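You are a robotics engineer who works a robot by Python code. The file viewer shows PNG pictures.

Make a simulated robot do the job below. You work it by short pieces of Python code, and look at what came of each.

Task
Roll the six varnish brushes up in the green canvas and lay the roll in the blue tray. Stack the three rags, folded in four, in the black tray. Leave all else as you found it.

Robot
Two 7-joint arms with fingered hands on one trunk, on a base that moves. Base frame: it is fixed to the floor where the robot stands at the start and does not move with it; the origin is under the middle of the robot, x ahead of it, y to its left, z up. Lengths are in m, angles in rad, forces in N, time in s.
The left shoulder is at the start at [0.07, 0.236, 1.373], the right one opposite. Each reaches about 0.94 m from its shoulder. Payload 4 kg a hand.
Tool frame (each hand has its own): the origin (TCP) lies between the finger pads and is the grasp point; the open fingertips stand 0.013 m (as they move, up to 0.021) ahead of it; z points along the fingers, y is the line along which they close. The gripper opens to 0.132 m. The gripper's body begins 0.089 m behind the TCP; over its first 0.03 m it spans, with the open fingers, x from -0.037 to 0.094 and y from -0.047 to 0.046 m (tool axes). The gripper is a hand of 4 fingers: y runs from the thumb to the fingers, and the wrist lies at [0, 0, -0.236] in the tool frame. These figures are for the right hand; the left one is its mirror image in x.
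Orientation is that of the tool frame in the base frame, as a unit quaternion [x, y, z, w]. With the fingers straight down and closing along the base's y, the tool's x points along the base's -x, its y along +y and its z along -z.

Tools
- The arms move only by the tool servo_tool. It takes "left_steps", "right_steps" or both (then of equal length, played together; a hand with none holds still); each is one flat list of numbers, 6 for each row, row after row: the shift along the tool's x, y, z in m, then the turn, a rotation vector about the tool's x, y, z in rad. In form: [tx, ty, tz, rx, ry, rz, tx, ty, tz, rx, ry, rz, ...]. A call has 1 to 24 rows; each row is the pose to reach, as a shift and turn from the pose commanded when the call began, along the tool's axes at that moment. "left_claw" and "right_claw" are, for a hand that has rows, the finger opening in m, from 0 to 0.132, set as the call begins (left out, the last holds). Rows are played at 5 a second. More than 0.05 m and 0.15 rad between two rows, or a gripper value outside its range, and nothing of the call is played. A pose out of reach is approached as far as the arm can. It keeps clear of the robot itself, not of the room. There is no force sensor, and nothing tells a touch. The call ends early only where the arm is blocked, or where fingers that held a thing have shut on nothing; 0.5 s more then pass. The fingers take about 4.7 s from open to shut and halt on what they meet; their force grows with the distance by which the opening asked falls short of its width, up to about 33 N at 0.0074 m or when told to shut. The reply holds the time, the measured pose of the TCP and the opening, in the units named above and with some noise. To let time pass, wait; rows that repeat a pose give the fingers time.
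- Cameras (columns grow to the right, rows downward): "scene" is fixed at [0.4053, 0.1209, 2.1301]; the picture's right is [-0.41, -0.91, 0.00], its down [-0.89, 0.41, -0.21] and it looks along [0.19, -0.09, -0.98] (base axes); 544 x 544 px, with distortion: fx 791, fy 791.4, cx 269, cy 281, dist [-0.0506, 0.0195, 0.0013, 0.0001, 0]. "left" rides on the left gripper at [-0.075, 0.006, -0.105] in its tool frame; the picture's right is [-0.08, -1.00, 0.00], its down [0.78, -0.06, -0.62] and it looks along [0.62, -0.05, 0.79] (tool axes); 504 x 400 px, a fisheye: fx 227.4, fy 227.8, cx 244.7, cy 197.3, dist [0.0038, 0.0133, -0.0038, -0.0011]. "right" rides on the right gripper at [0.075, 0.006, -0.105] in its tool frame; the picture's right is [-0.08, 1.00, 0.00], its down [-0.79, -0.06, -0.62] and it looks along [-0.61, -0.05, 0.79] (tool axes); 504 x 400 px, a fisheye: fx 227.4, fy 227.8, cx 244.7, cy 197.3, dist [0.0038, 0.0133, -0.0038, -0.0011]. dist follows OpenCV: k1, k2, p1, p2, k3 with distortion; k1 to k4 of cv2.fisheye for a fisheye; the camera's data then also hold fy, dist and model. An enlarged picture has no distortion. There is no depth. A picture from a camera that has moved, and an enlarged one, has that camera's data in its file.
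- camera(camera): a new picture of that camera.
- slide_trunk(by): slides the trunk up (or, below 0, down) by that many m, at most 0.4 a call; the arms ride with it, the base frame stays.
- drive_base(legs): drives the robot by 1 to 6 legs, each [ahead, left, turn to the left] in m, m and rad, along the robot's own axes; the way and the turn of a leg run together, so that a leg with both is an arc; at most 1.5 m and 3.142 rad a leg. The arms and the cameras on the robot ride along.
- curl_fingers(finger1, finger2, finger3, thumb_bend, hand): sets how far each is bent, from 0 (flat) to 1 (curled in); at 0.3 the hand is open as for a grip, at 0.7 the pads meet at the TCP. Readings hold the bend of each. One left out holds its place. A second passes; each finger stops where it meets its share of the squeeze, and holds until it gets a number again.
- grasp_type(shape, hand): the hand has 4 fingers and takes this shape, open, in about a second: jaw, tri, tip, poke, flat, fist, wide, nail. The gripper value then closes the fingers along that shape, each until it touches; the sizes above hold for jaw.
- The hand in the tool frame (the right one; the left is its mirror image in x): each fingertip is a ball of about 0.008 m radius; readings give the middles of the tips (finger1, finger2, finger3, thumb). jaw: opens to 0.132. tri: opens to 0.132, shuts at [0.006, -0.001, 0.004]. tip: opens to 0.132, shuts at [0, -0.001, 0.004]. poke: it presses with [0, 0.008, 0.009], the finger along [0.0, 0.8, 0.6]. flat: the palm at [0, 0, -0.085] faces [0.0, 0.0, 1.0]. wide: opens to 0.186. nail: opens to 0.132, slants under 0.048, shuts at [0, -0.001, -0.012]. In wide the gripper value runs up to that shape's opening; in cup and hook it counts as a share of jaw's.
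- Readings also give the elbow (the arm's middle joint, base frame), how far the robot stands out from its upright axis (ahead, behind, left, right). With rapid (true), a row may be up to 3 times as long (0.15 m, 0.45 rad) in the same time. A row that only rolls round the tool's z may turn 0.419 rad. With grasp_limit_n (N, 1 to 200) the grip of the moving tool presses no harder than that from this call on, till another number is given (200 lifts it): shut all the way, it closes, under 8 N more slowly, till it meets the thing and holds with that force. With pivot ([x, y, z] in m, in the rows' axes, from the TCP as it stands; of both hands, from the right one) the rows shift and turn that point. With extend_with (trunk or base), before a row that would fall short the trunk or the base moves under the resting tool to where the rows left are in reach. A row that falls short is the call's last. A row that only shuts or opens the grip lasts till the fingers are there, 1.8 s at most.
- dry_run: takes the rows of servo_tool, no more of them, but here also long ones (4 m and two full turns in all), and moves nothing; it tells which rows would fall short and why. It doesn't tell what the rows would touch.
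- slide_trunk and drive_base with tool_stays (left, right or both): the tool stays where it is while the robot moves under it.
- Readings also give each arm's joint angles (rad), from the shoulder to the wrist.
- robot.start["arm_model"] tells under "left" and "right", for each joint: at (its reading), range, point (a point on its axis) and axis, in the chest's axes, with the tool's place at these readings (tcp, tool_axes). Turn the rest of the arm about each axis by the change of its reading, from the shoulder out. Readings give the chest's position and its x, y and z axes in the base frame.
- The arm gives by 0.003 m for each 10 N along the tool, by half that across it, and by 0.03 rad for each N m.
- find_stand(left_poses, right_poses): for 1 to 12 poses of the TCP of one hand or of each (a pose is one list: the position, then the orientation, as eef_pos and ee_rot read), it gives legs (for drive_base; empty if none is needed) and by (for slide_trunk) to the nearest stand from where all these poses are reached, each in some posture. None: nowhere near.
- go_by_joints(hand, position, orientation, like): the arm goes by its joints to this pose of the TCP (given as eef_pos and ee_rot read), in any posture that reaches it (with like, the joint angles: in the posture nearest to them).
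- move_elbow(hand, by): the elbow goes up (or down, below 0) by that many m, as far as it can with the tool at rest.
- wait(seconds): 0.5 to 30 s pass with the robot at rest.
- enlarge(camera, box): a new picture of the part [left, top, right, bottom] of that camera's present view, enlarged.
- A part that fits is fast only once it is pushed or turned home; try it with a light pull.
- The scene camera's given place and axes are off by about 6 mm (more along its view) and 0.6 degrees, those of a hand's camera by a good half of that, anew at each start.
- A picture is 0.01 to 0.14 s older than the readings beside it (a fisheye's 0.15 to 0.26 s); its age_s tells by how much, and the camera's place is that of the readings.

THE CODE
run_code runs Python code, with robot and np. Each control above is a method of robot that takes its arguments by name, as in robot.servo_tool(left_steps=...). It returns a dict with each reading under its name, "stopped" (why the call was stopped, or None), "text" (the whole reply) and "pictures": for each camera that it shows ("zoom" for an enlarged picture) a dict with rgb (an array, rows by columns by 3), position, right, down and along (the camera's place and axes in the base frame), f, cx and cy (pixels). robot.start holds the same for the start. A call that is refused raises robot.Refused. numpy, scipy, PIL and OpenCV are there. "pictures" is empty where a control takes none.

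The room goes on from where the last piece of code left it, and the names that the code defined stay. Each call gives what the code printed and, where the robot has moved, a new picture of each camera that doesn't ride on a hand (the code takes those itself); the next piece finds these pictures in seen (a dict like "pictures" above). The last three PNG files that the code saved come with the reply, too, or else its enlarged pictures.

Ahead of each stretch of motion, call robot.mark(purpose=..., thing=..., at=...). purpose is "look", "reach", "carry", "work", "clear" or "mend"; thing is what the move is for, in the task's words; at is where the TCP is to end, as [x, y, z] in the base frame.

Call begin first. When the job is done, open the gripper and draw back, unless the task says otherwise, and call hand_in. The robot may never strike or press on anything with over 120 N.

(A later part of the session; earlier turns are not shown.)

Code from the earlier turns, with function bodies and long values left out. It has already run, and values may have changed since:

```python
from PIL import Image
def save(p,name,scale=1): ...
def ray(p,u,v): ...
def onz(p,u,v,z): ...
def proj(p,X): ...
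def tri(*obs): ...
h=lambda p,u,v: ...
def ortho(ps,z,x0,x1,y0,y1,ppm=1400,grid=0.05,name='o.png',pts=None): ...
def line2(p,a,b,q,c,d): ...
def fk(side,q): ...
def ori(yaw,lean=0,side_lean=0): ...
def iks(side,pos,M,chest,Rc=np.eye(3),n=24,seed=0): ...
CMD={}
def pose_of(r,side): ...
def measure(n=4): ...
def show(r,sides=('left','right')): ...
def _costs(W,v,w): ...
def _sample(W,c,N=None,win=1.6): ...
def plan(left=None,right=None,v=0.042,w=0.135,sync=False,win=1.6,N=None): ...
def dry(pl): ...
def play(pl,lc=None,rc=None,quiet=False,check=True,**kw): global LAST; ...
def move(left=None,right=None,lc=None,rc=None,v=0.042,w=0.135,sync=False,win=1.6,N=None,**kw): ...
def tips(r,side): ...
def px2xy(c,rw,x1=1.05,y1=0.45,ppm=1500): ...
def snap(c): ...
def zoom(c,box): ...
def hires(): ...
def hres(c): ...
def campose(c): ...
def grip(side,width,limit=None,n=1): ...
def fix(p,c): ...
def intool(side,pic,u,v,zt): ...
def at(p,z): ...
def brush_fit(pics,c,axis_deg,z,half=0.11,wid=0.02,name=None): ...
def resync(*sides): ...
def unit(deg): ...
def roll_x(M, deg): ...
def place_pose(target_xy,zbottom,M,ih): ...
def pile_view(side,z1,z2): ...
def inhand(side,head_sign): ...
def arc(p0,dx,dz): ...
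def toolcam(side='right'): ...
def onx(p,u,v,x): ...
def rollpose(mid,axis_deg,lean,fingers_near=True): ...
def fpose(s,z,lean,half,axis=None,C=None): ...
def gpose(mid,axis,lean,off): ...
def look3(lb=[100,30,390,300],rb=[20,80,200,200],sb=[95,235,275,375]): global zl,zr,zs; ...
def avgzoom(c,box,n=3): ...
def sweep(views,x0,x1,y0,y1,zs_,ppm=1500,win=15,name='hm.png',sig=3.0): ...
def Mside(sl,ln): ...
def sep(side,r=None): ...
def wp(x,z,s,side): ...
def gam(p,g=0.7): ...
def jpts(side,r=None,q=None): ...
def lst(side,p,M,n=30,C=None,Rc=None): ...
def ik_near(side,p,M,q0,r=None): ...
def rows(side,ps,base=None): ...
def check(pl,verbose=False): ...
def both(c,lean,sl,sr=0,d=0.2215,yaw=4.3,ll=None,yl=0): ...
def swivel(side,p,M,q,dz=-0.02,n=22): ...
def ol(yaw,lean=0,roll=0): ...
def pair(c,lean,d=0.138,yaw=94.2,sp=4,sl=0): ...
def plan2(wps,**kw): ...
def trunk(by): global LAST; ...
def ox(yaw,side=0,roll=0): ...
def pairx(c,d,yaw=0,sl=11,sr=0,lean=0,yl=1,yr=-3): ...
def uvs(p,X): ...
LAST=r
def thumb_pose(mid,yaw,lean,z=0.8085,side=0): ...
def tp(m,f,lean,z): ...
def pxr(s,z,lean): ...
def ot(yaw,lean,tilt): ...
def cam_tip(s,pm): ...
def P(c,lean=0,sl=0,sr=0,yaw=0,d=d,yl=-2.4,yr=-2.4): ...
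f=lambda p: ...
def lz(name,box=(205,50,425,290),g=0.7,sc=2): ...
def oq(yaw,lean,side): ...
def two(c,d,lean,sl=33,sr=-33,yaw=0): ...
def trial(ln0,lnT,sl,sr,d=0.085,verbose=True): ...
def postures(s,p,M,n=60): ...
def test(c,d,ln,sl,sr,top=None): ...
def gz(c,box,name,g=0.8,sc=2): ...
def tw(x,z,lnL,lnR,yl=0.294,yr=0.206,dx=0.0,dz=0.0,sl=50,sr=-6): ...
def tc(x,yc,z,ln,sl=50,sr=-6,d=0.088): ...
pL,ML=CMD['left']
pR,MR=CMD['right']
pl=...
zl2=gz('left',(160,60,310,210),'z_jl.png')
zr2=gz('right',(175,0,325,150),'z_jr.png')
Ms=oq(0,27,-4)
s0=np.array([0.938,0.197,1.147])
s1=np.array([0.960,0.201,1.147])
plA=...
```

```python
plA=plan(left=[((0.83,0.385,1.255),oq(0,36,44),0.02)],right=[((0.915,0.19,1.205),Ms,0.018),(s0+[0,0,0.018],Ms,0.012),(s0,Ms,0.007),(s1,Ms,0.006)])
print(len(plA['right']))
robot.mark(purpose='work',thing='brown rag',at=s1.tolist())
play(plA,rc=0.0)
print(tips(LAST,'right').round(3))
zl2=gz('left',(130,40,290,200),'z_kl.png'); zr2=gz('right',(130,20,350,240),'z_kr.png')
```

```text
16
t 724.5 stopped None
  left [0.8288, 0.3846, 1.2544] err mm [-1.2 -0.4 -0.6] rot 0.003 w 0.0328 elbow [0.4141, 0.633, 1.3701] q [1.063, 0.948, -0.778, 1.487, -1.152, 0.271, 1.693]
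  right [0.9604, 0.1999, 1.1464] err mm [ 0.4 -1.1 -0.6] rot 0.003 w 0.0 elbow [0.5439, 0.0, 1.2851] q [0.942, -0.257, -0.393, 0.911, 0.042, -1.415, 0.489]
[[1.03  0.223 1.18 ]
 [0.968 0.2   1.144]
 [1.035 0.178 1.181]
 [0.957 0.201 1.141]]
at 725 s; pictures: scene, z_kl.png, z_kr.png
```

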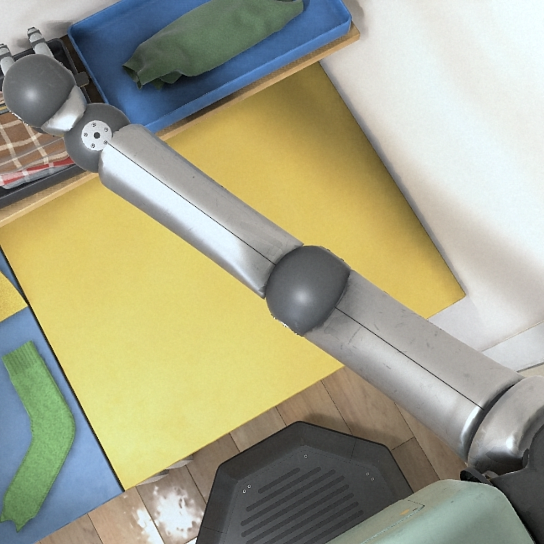

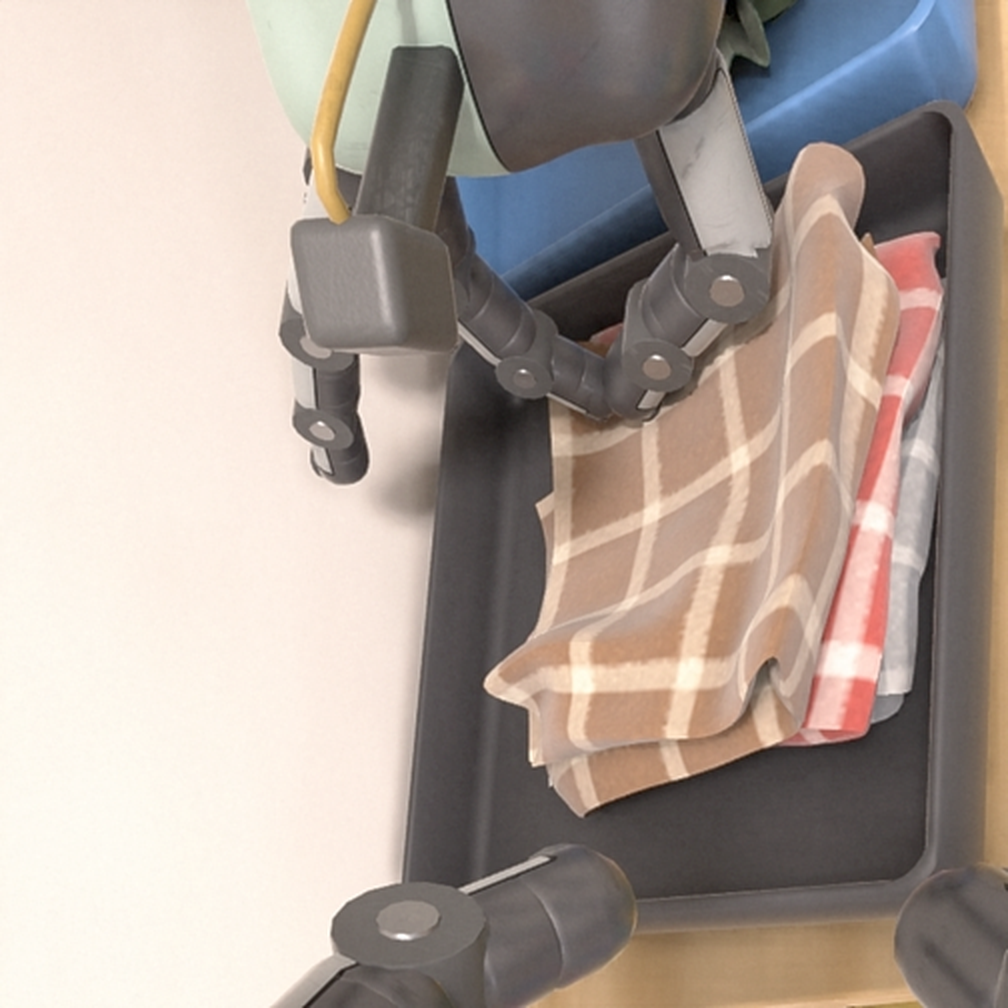

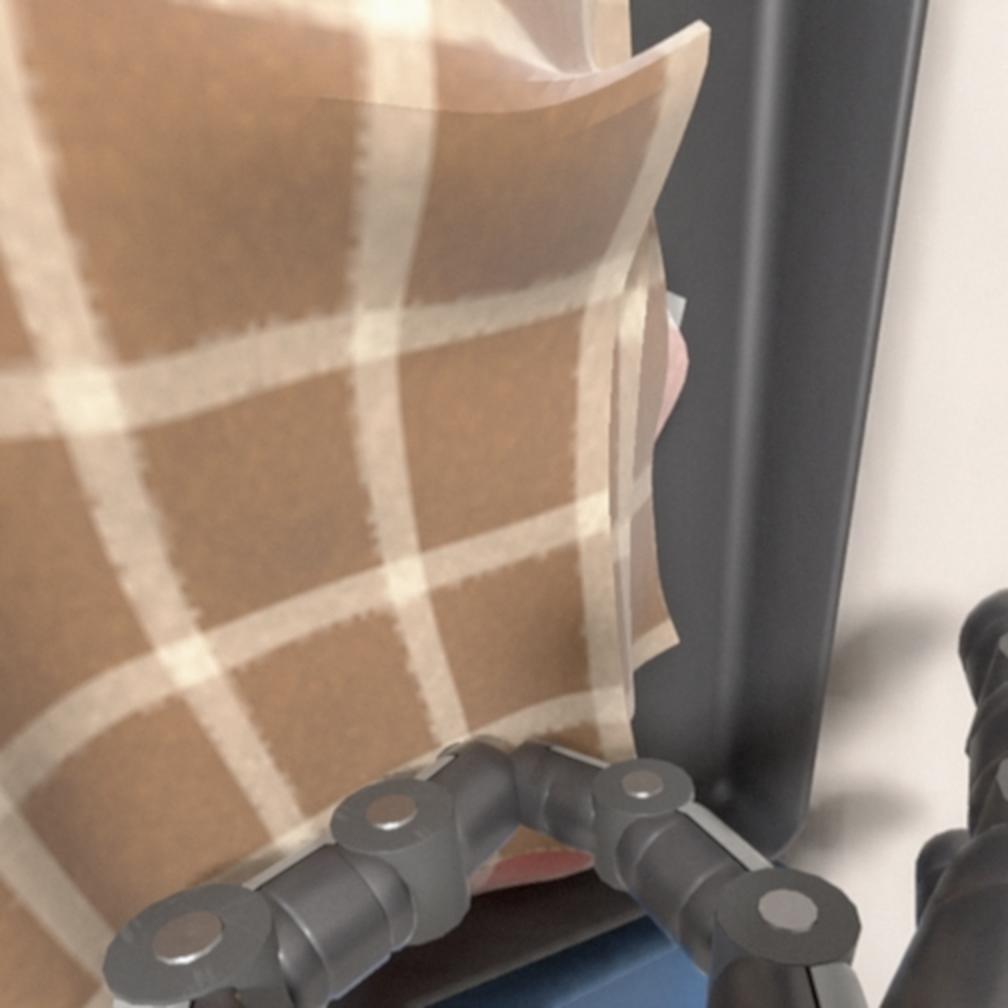

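```python
robot.mark(purpose='clear',thing='brown rag',at=[0.86,0.16,1.25])
move(right=[(s1+[-0.002,0,0.035],Ms,0.012)],quiet=True)
move(right=[((0.92,0.185,1.225),oq(0,32,-4),0.025),((0.86,0.16,1.25),oq(0,37,-4),0.025)],rc=0.06)
zl2=gz('left',(165,70,305,210),'z_ll.png'); zr2=gz('right',(155,0,305,150),'z_lr.png')
zs=gz('scene',(0,30,170,200),'z_ls.png',g=0.9)
```

```text
t 727.9 stopped None
  right [0.8601, 0.1586, 1.2494] err mm [ 0.1 -1.4 -0.6] rot 0.001 w 0.061 elbow [0.515, -0.0641, 1.219] q [0.738, -0.061, -0.571, 1.682, 0.082, -1.775, 0.553]
at 728 s; pictures: scene, z_ll.png, z_lr.png, z_ls.png
```

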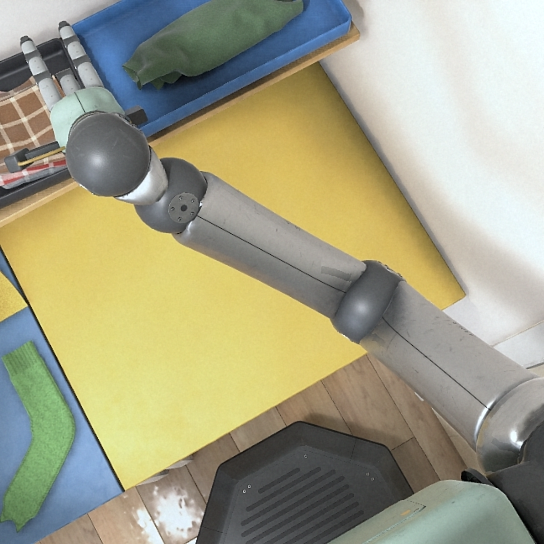

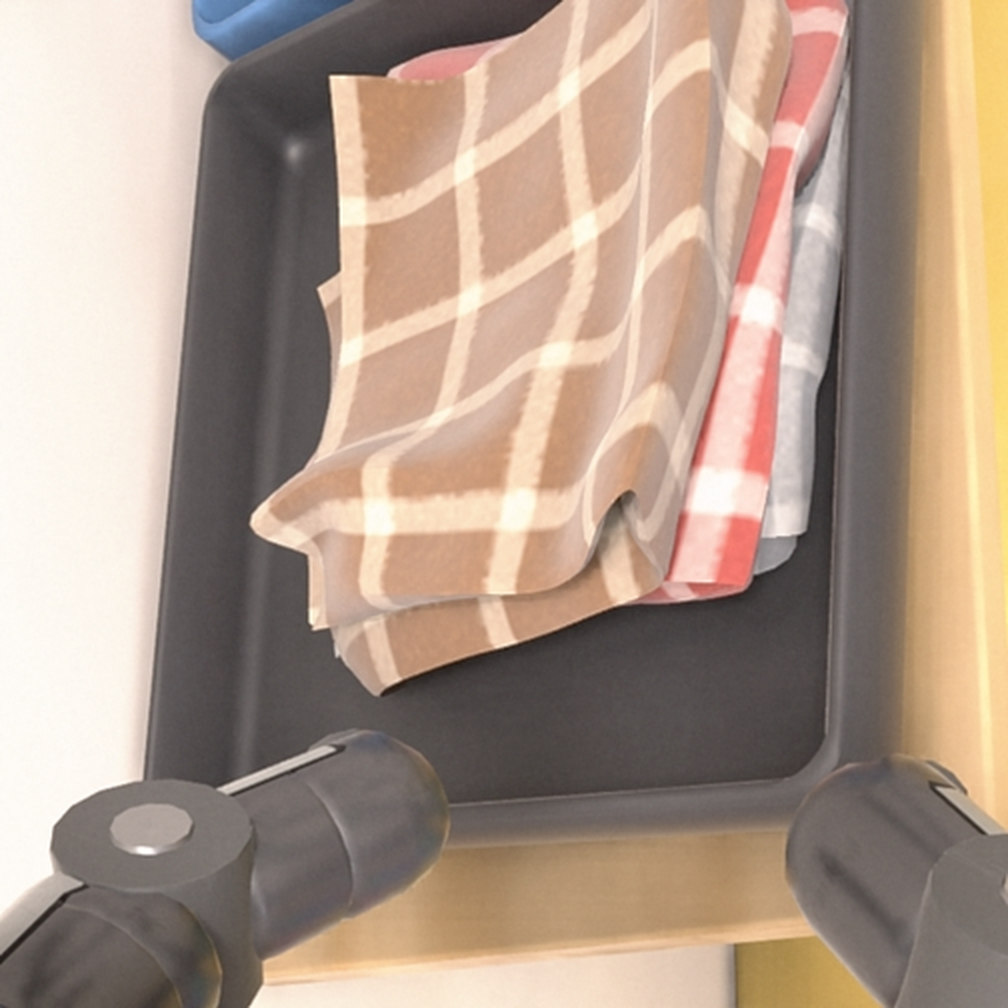

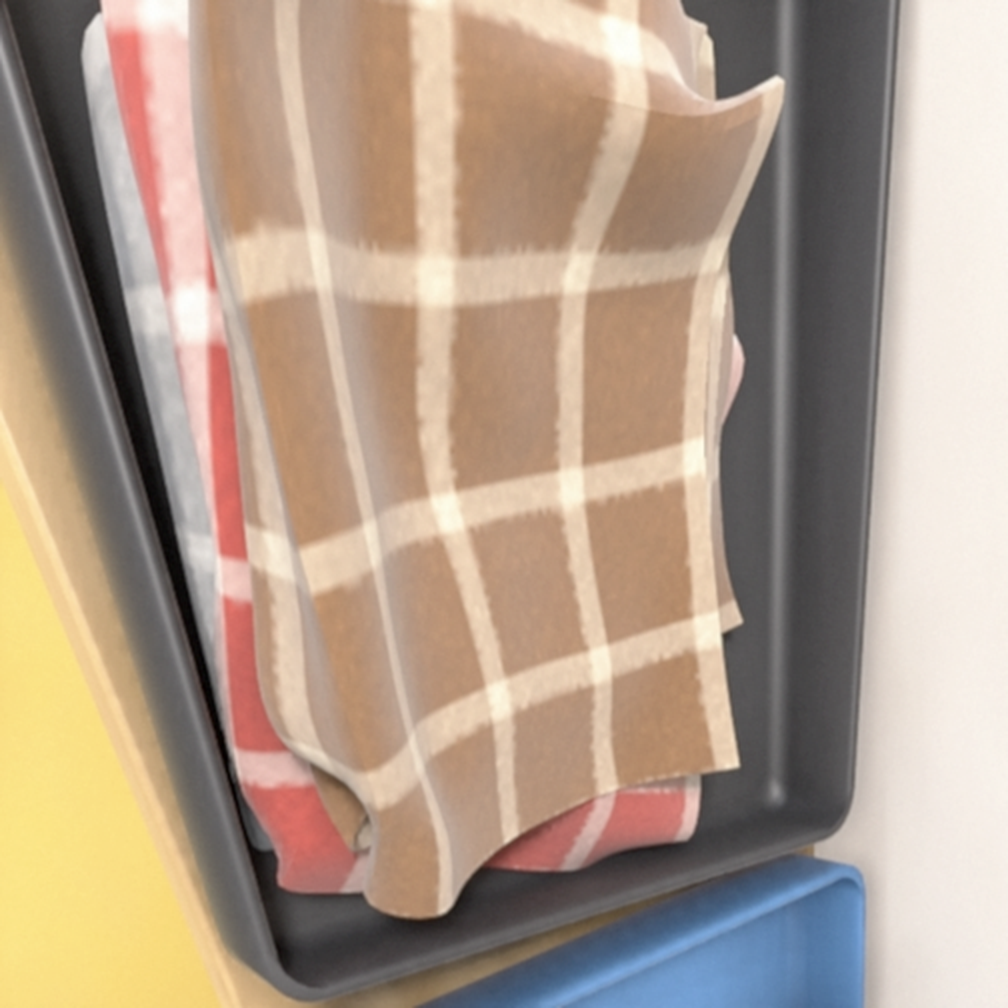

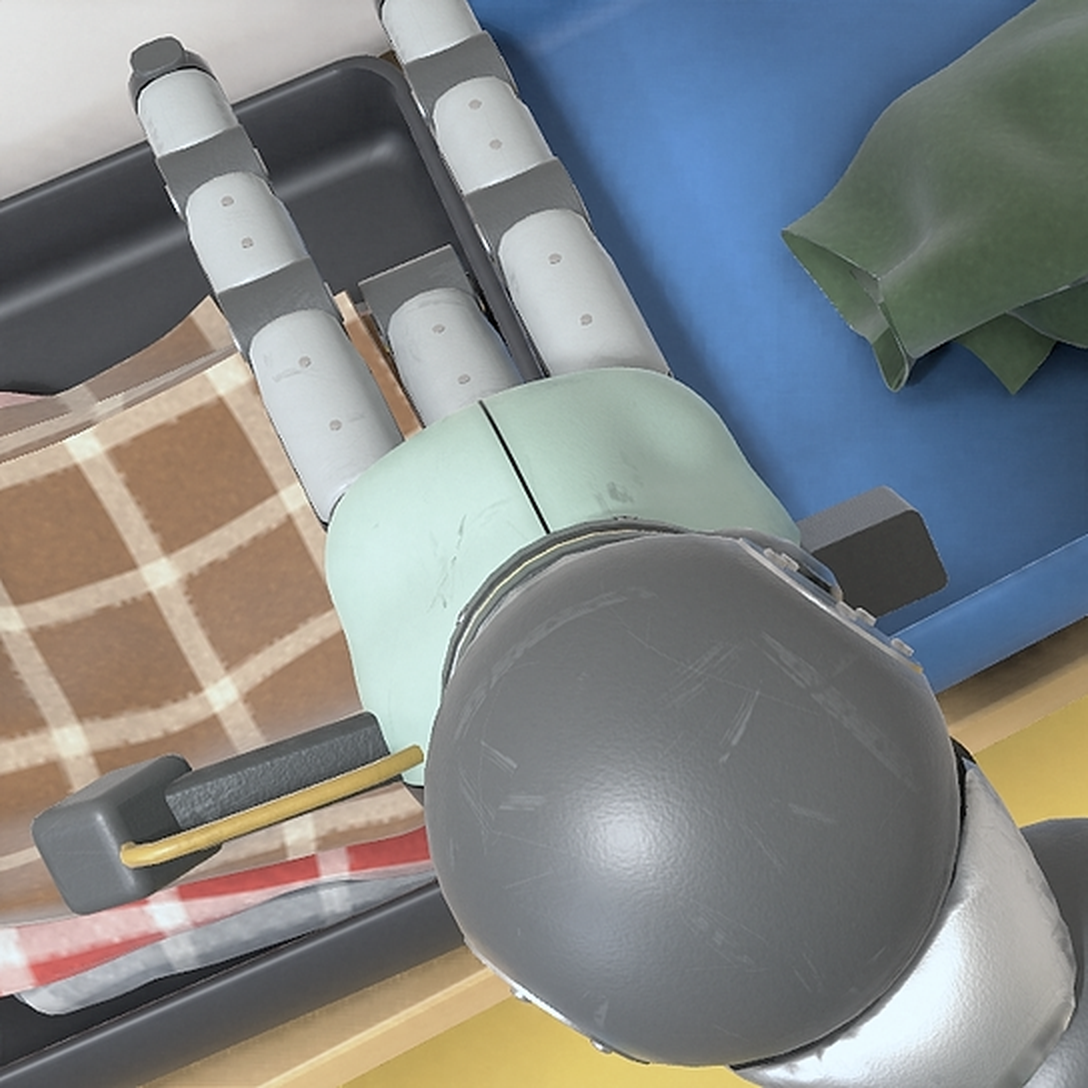

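```python
for k,(l,r) in {'top corner':((330,75),(738,768)),'3rd corner':((317,290),(742,626)),'fold peak':((250,520),(780,77)),'2,2':((585,228),(447,512)),'spine j2':((708,55),(305,572)),'spine j3':((700,215),(235,265))}.items():
    print(k,tri(h(zl2,*l),h(zr2,*r)))
pl=plan(left=[((0.76,0.40,1.25),oq(0,42,36),0.03),((0.70,0.39,1.21),oq(0,45,25),0.03)],
        right=[((0.775,0.09,1.245),oq(0,43,-2),0.035),((0.70,0.0,1.19),oq(0,44,0),0.035)])
print(len(pl['left']),check(pl)); t=dry(pl); print(t)
```

```text
top corner (array([0.9861, 0.1782, 1.1468]), [0.0002, 0.0002])
3rd corner (array([1.0164, 0.2068, 1.1162]), [0.0003, 0.0003])
fold peak (array([0.9807, 0.293 , 1.1638]), [0.0003, 0.0003])
2,2 (array([0.914 , 0.2352, 1.1427]), [0.0001, 0.0001])
spine j2 (array([0.874 , 0.2275, 1.1652]), [0.0004, 0.0004])
spine j3 (array([0.8703, 0.2623, 1.1719]), [0.0003, 0.0003])
9 {'left': (np.float64(0.0), np.float64(0.27), np.float64(0.64)), 'right': (np.float64(0.0), np.float64(0.1), np.float64(-0.26))}
every row is in reach
left fingertips at the last pose, as now bent (base frame): [[0.757, 0.374, 1.297], [0.719, 0.387, 1.223], [0.771, 0.416, 1.283], [0.683, 0.388, 1.19]]
right fingertips at the last pose, as now bent (base frame): [[0.766, 0.022, 1.268], [0.733, -0.001, 1.212], [0.766, -0.024, 1.266], [0.674, -0.001, 1.159]]
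at 728 s; pictures: scene
```

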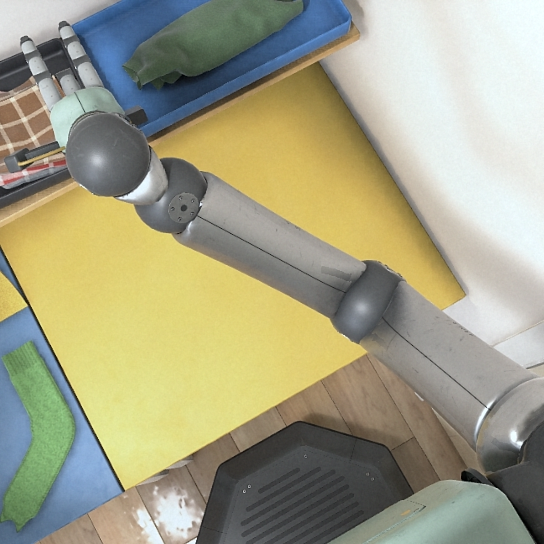

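```python
pl=plan(left=[((0.77,0.39,1.25),oq(0,42,38),0.03),((0.72,0.385,1.225),oq(0,45,30),0.03)],
        right=[((0.785,0.125,1.245),oq(0,42,-2),0.03),((0.71,0.085,1.205),oq(0,42,0),0.03)])
c=check(pl); print(len(pl['left']),c)
assert c['right'][2]>-0.22
robot.mark(purpose='clear',thing='rags in the black tray',at=[0.72,0.385,1.225])
play(pl,lc=0.07,rc=0.07)
Z=hires(); save(Z[0],'final_scene.png',2)
Lq=snap('left'); Rq=snap('right')
Image.fromarray(np.concatenate([Lq['rgb'],Rq['rgb']],1)).resize((1764,700),Image.LANCZOS).save('final_hands.png')
ortho(Z,1.135,0.80,1.12,-0.32,0.36,ppm=2200,name='final_shelf.png');
```

```text
8 {'left': (np.float64(0.0), np.float64(0.32), np.float64(0.64)), 'right': (np.float64(0.0), np.float64(0.1), np.float64(-0.19))}
t 730.0 stopped None
  left [0.7184, 0.3845, 1.2245] err mm [-1.6 -0.5 -0.5] rot 0.006 w 0.0689 elbow [0.283, 0.688, 1.3939] q [0.632, 1.344, -0.646, 2.166, -0.754, -0.082, 1.904]
  right [0.71, 0.0836, 1.2041] err mm [ 0.  -1.4 -0.9] rot 0.006 w 0.0697 elbow [0.455, -0.1991, 1.1749] q [0.513, 0.337, -0.843, 2.271, 0.07, -1.909, 0.881]
at 730 s; pictures: scene, final_scene.png, final_hands.png, final_shelf.png
```

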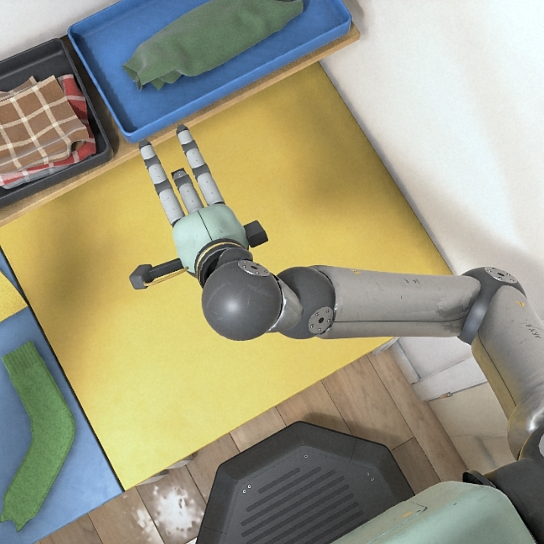

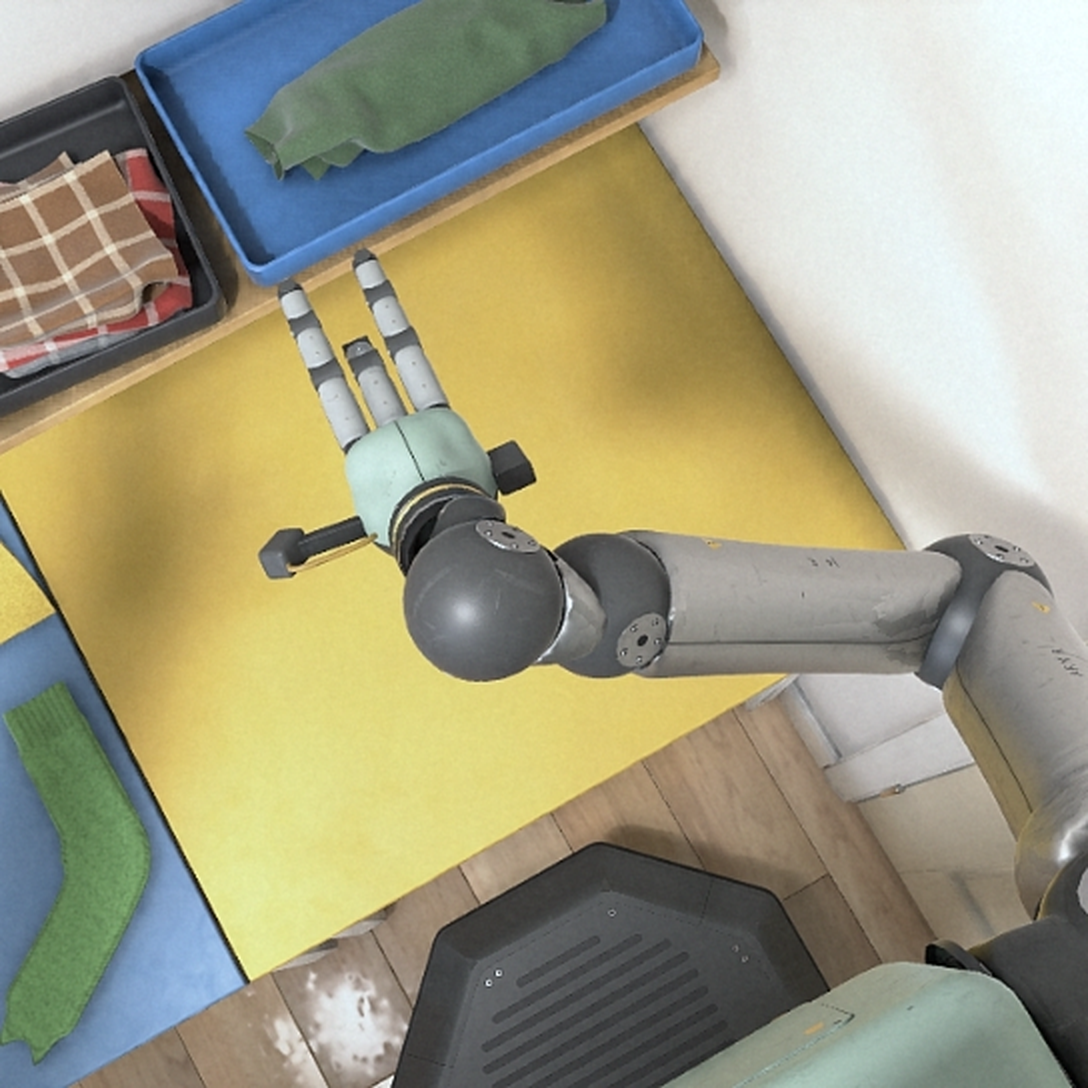

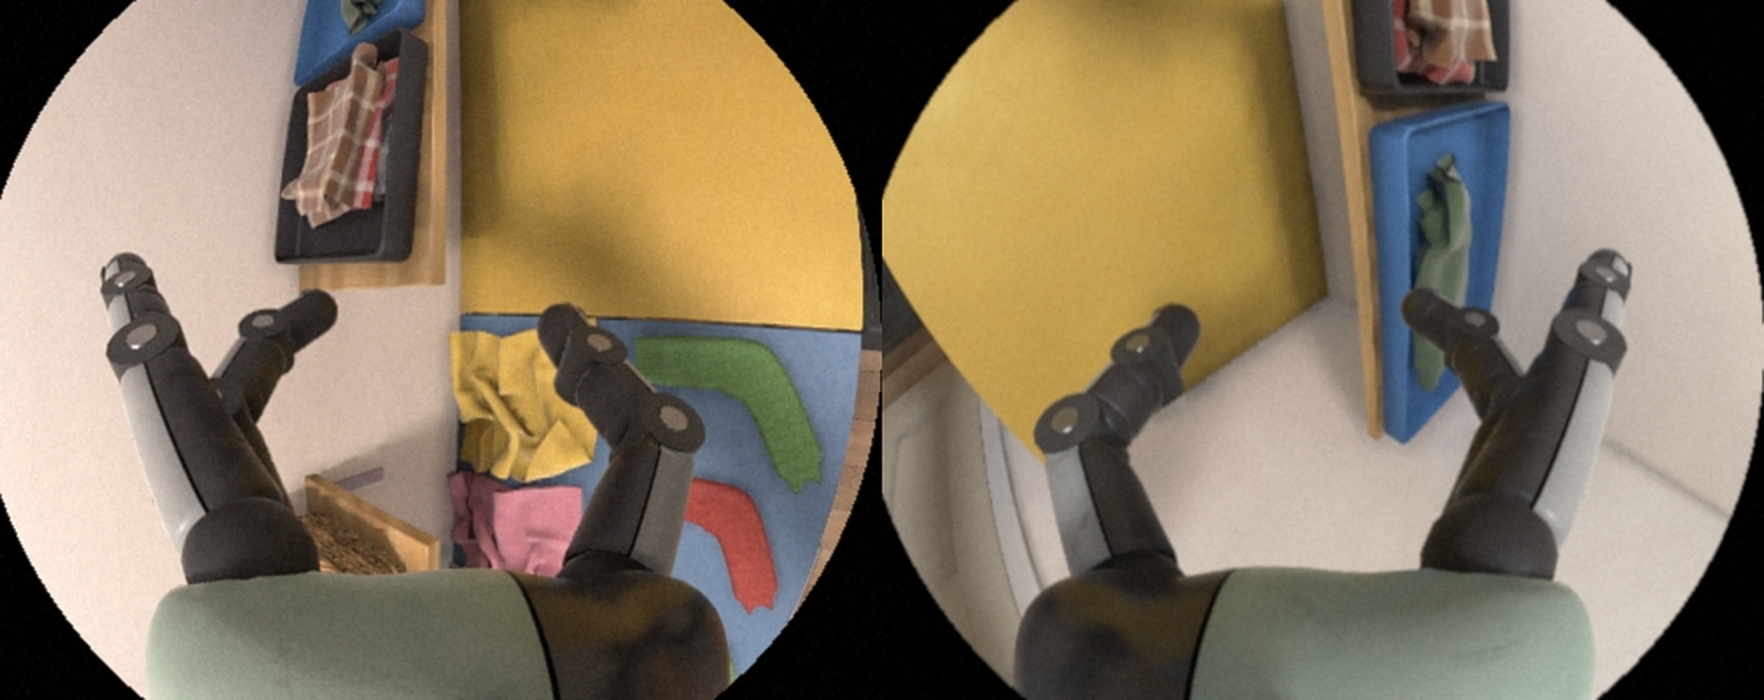

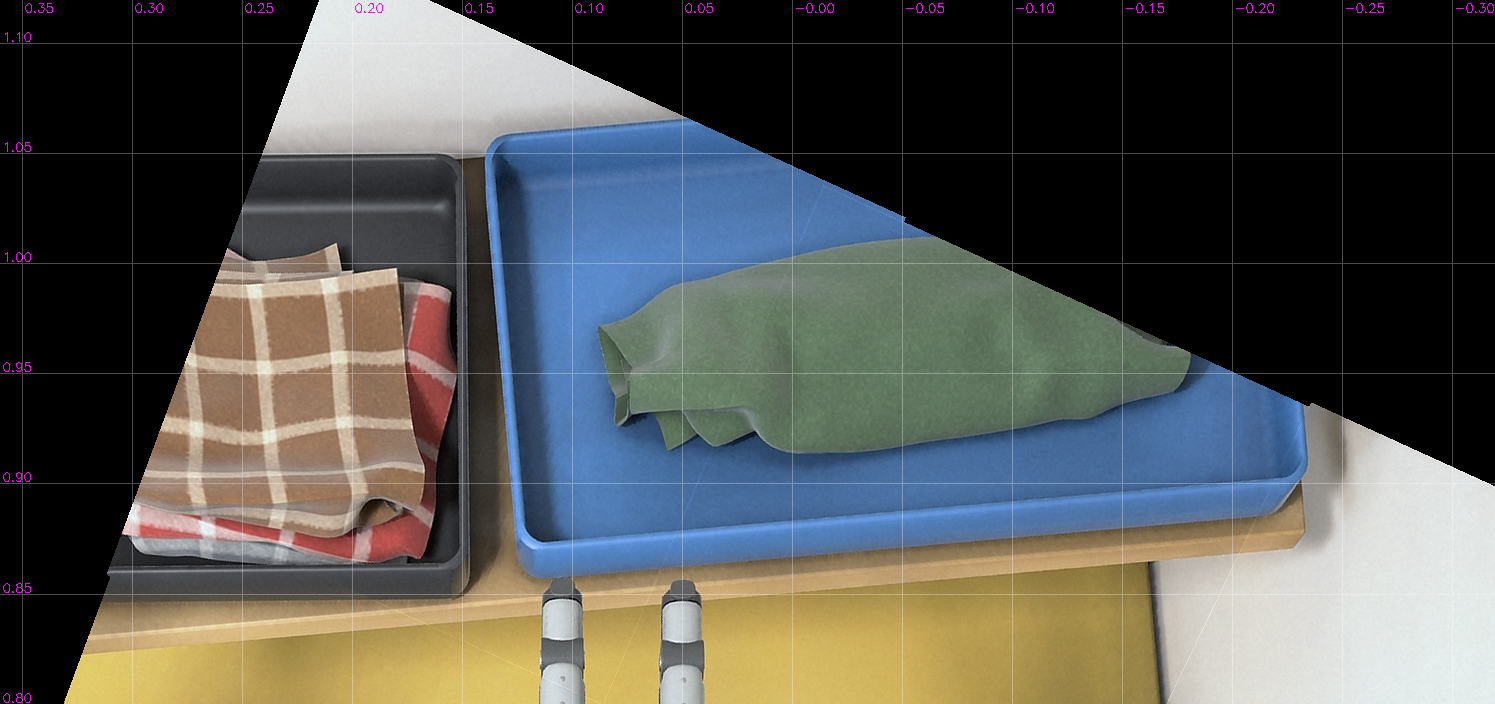

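```python
s0_=robot.start['pictures']['scene']['rgb']; s1_=snap('scene')['rgb']
Image.fromarray(np.concatenate([s0_,s1_],1)).resize((1850,925),Image.LANCZOS).save('before_after.png')
```

```text
at 730 s; pictures: before_after.png
```

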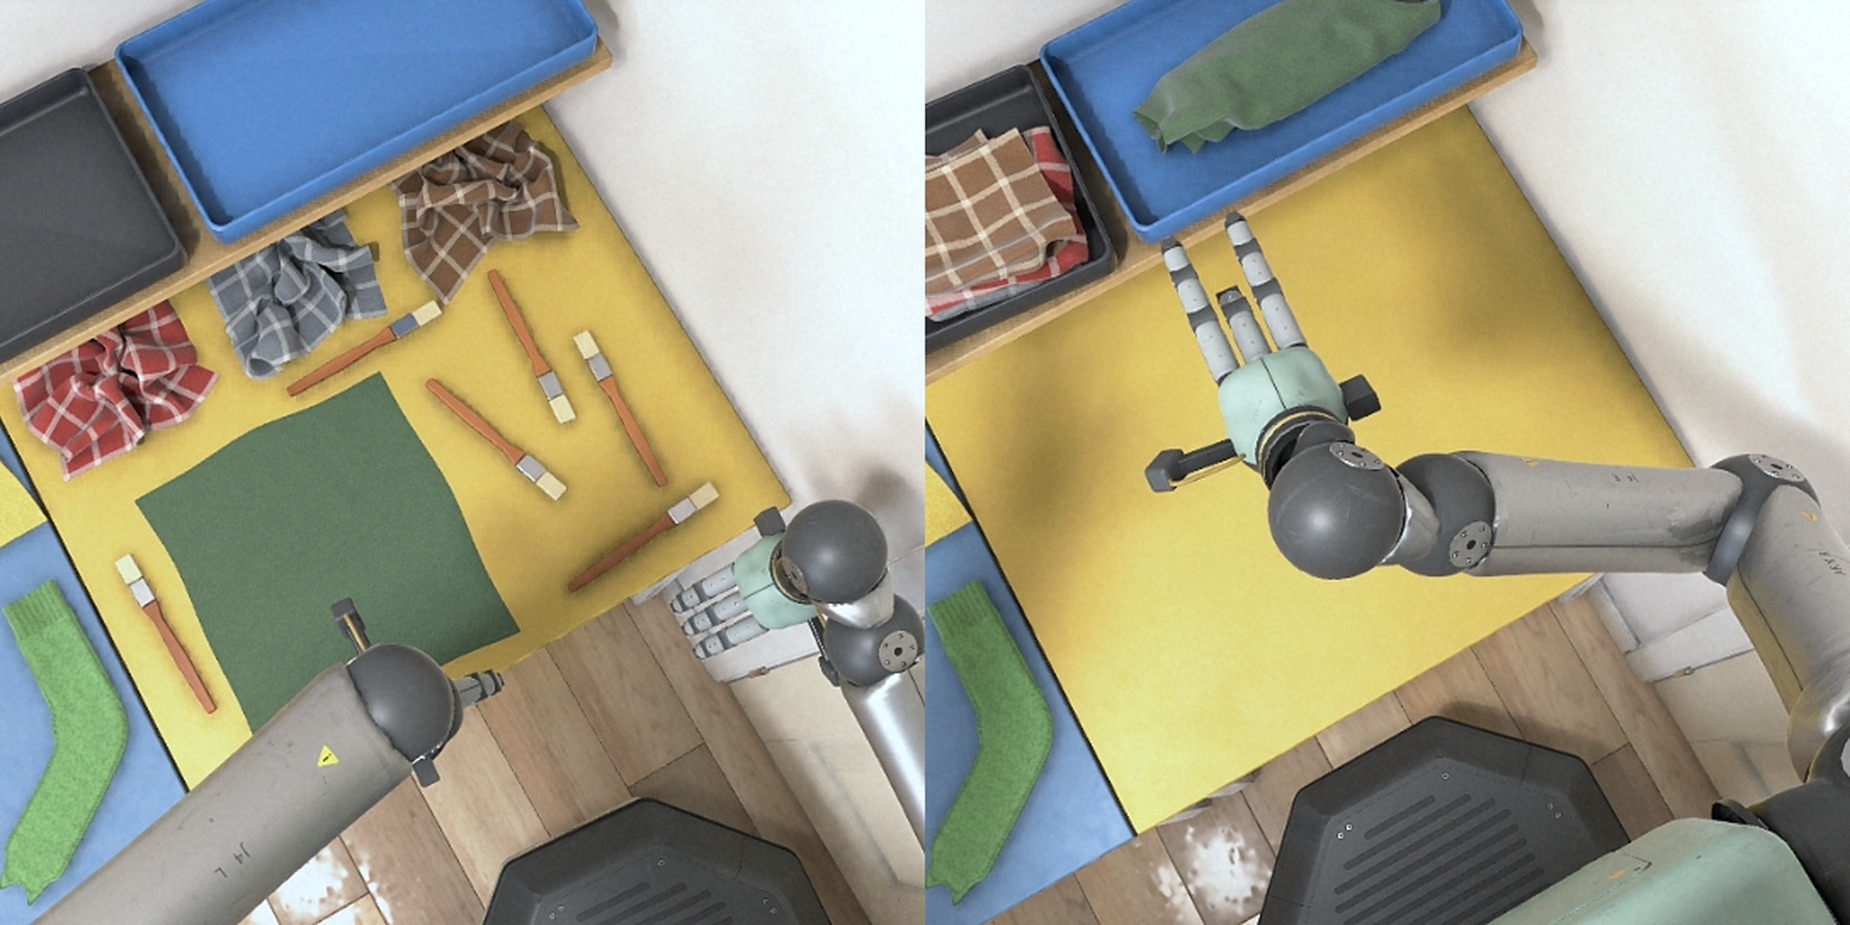

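Request:
hand_in()

```text
Handed in.
```

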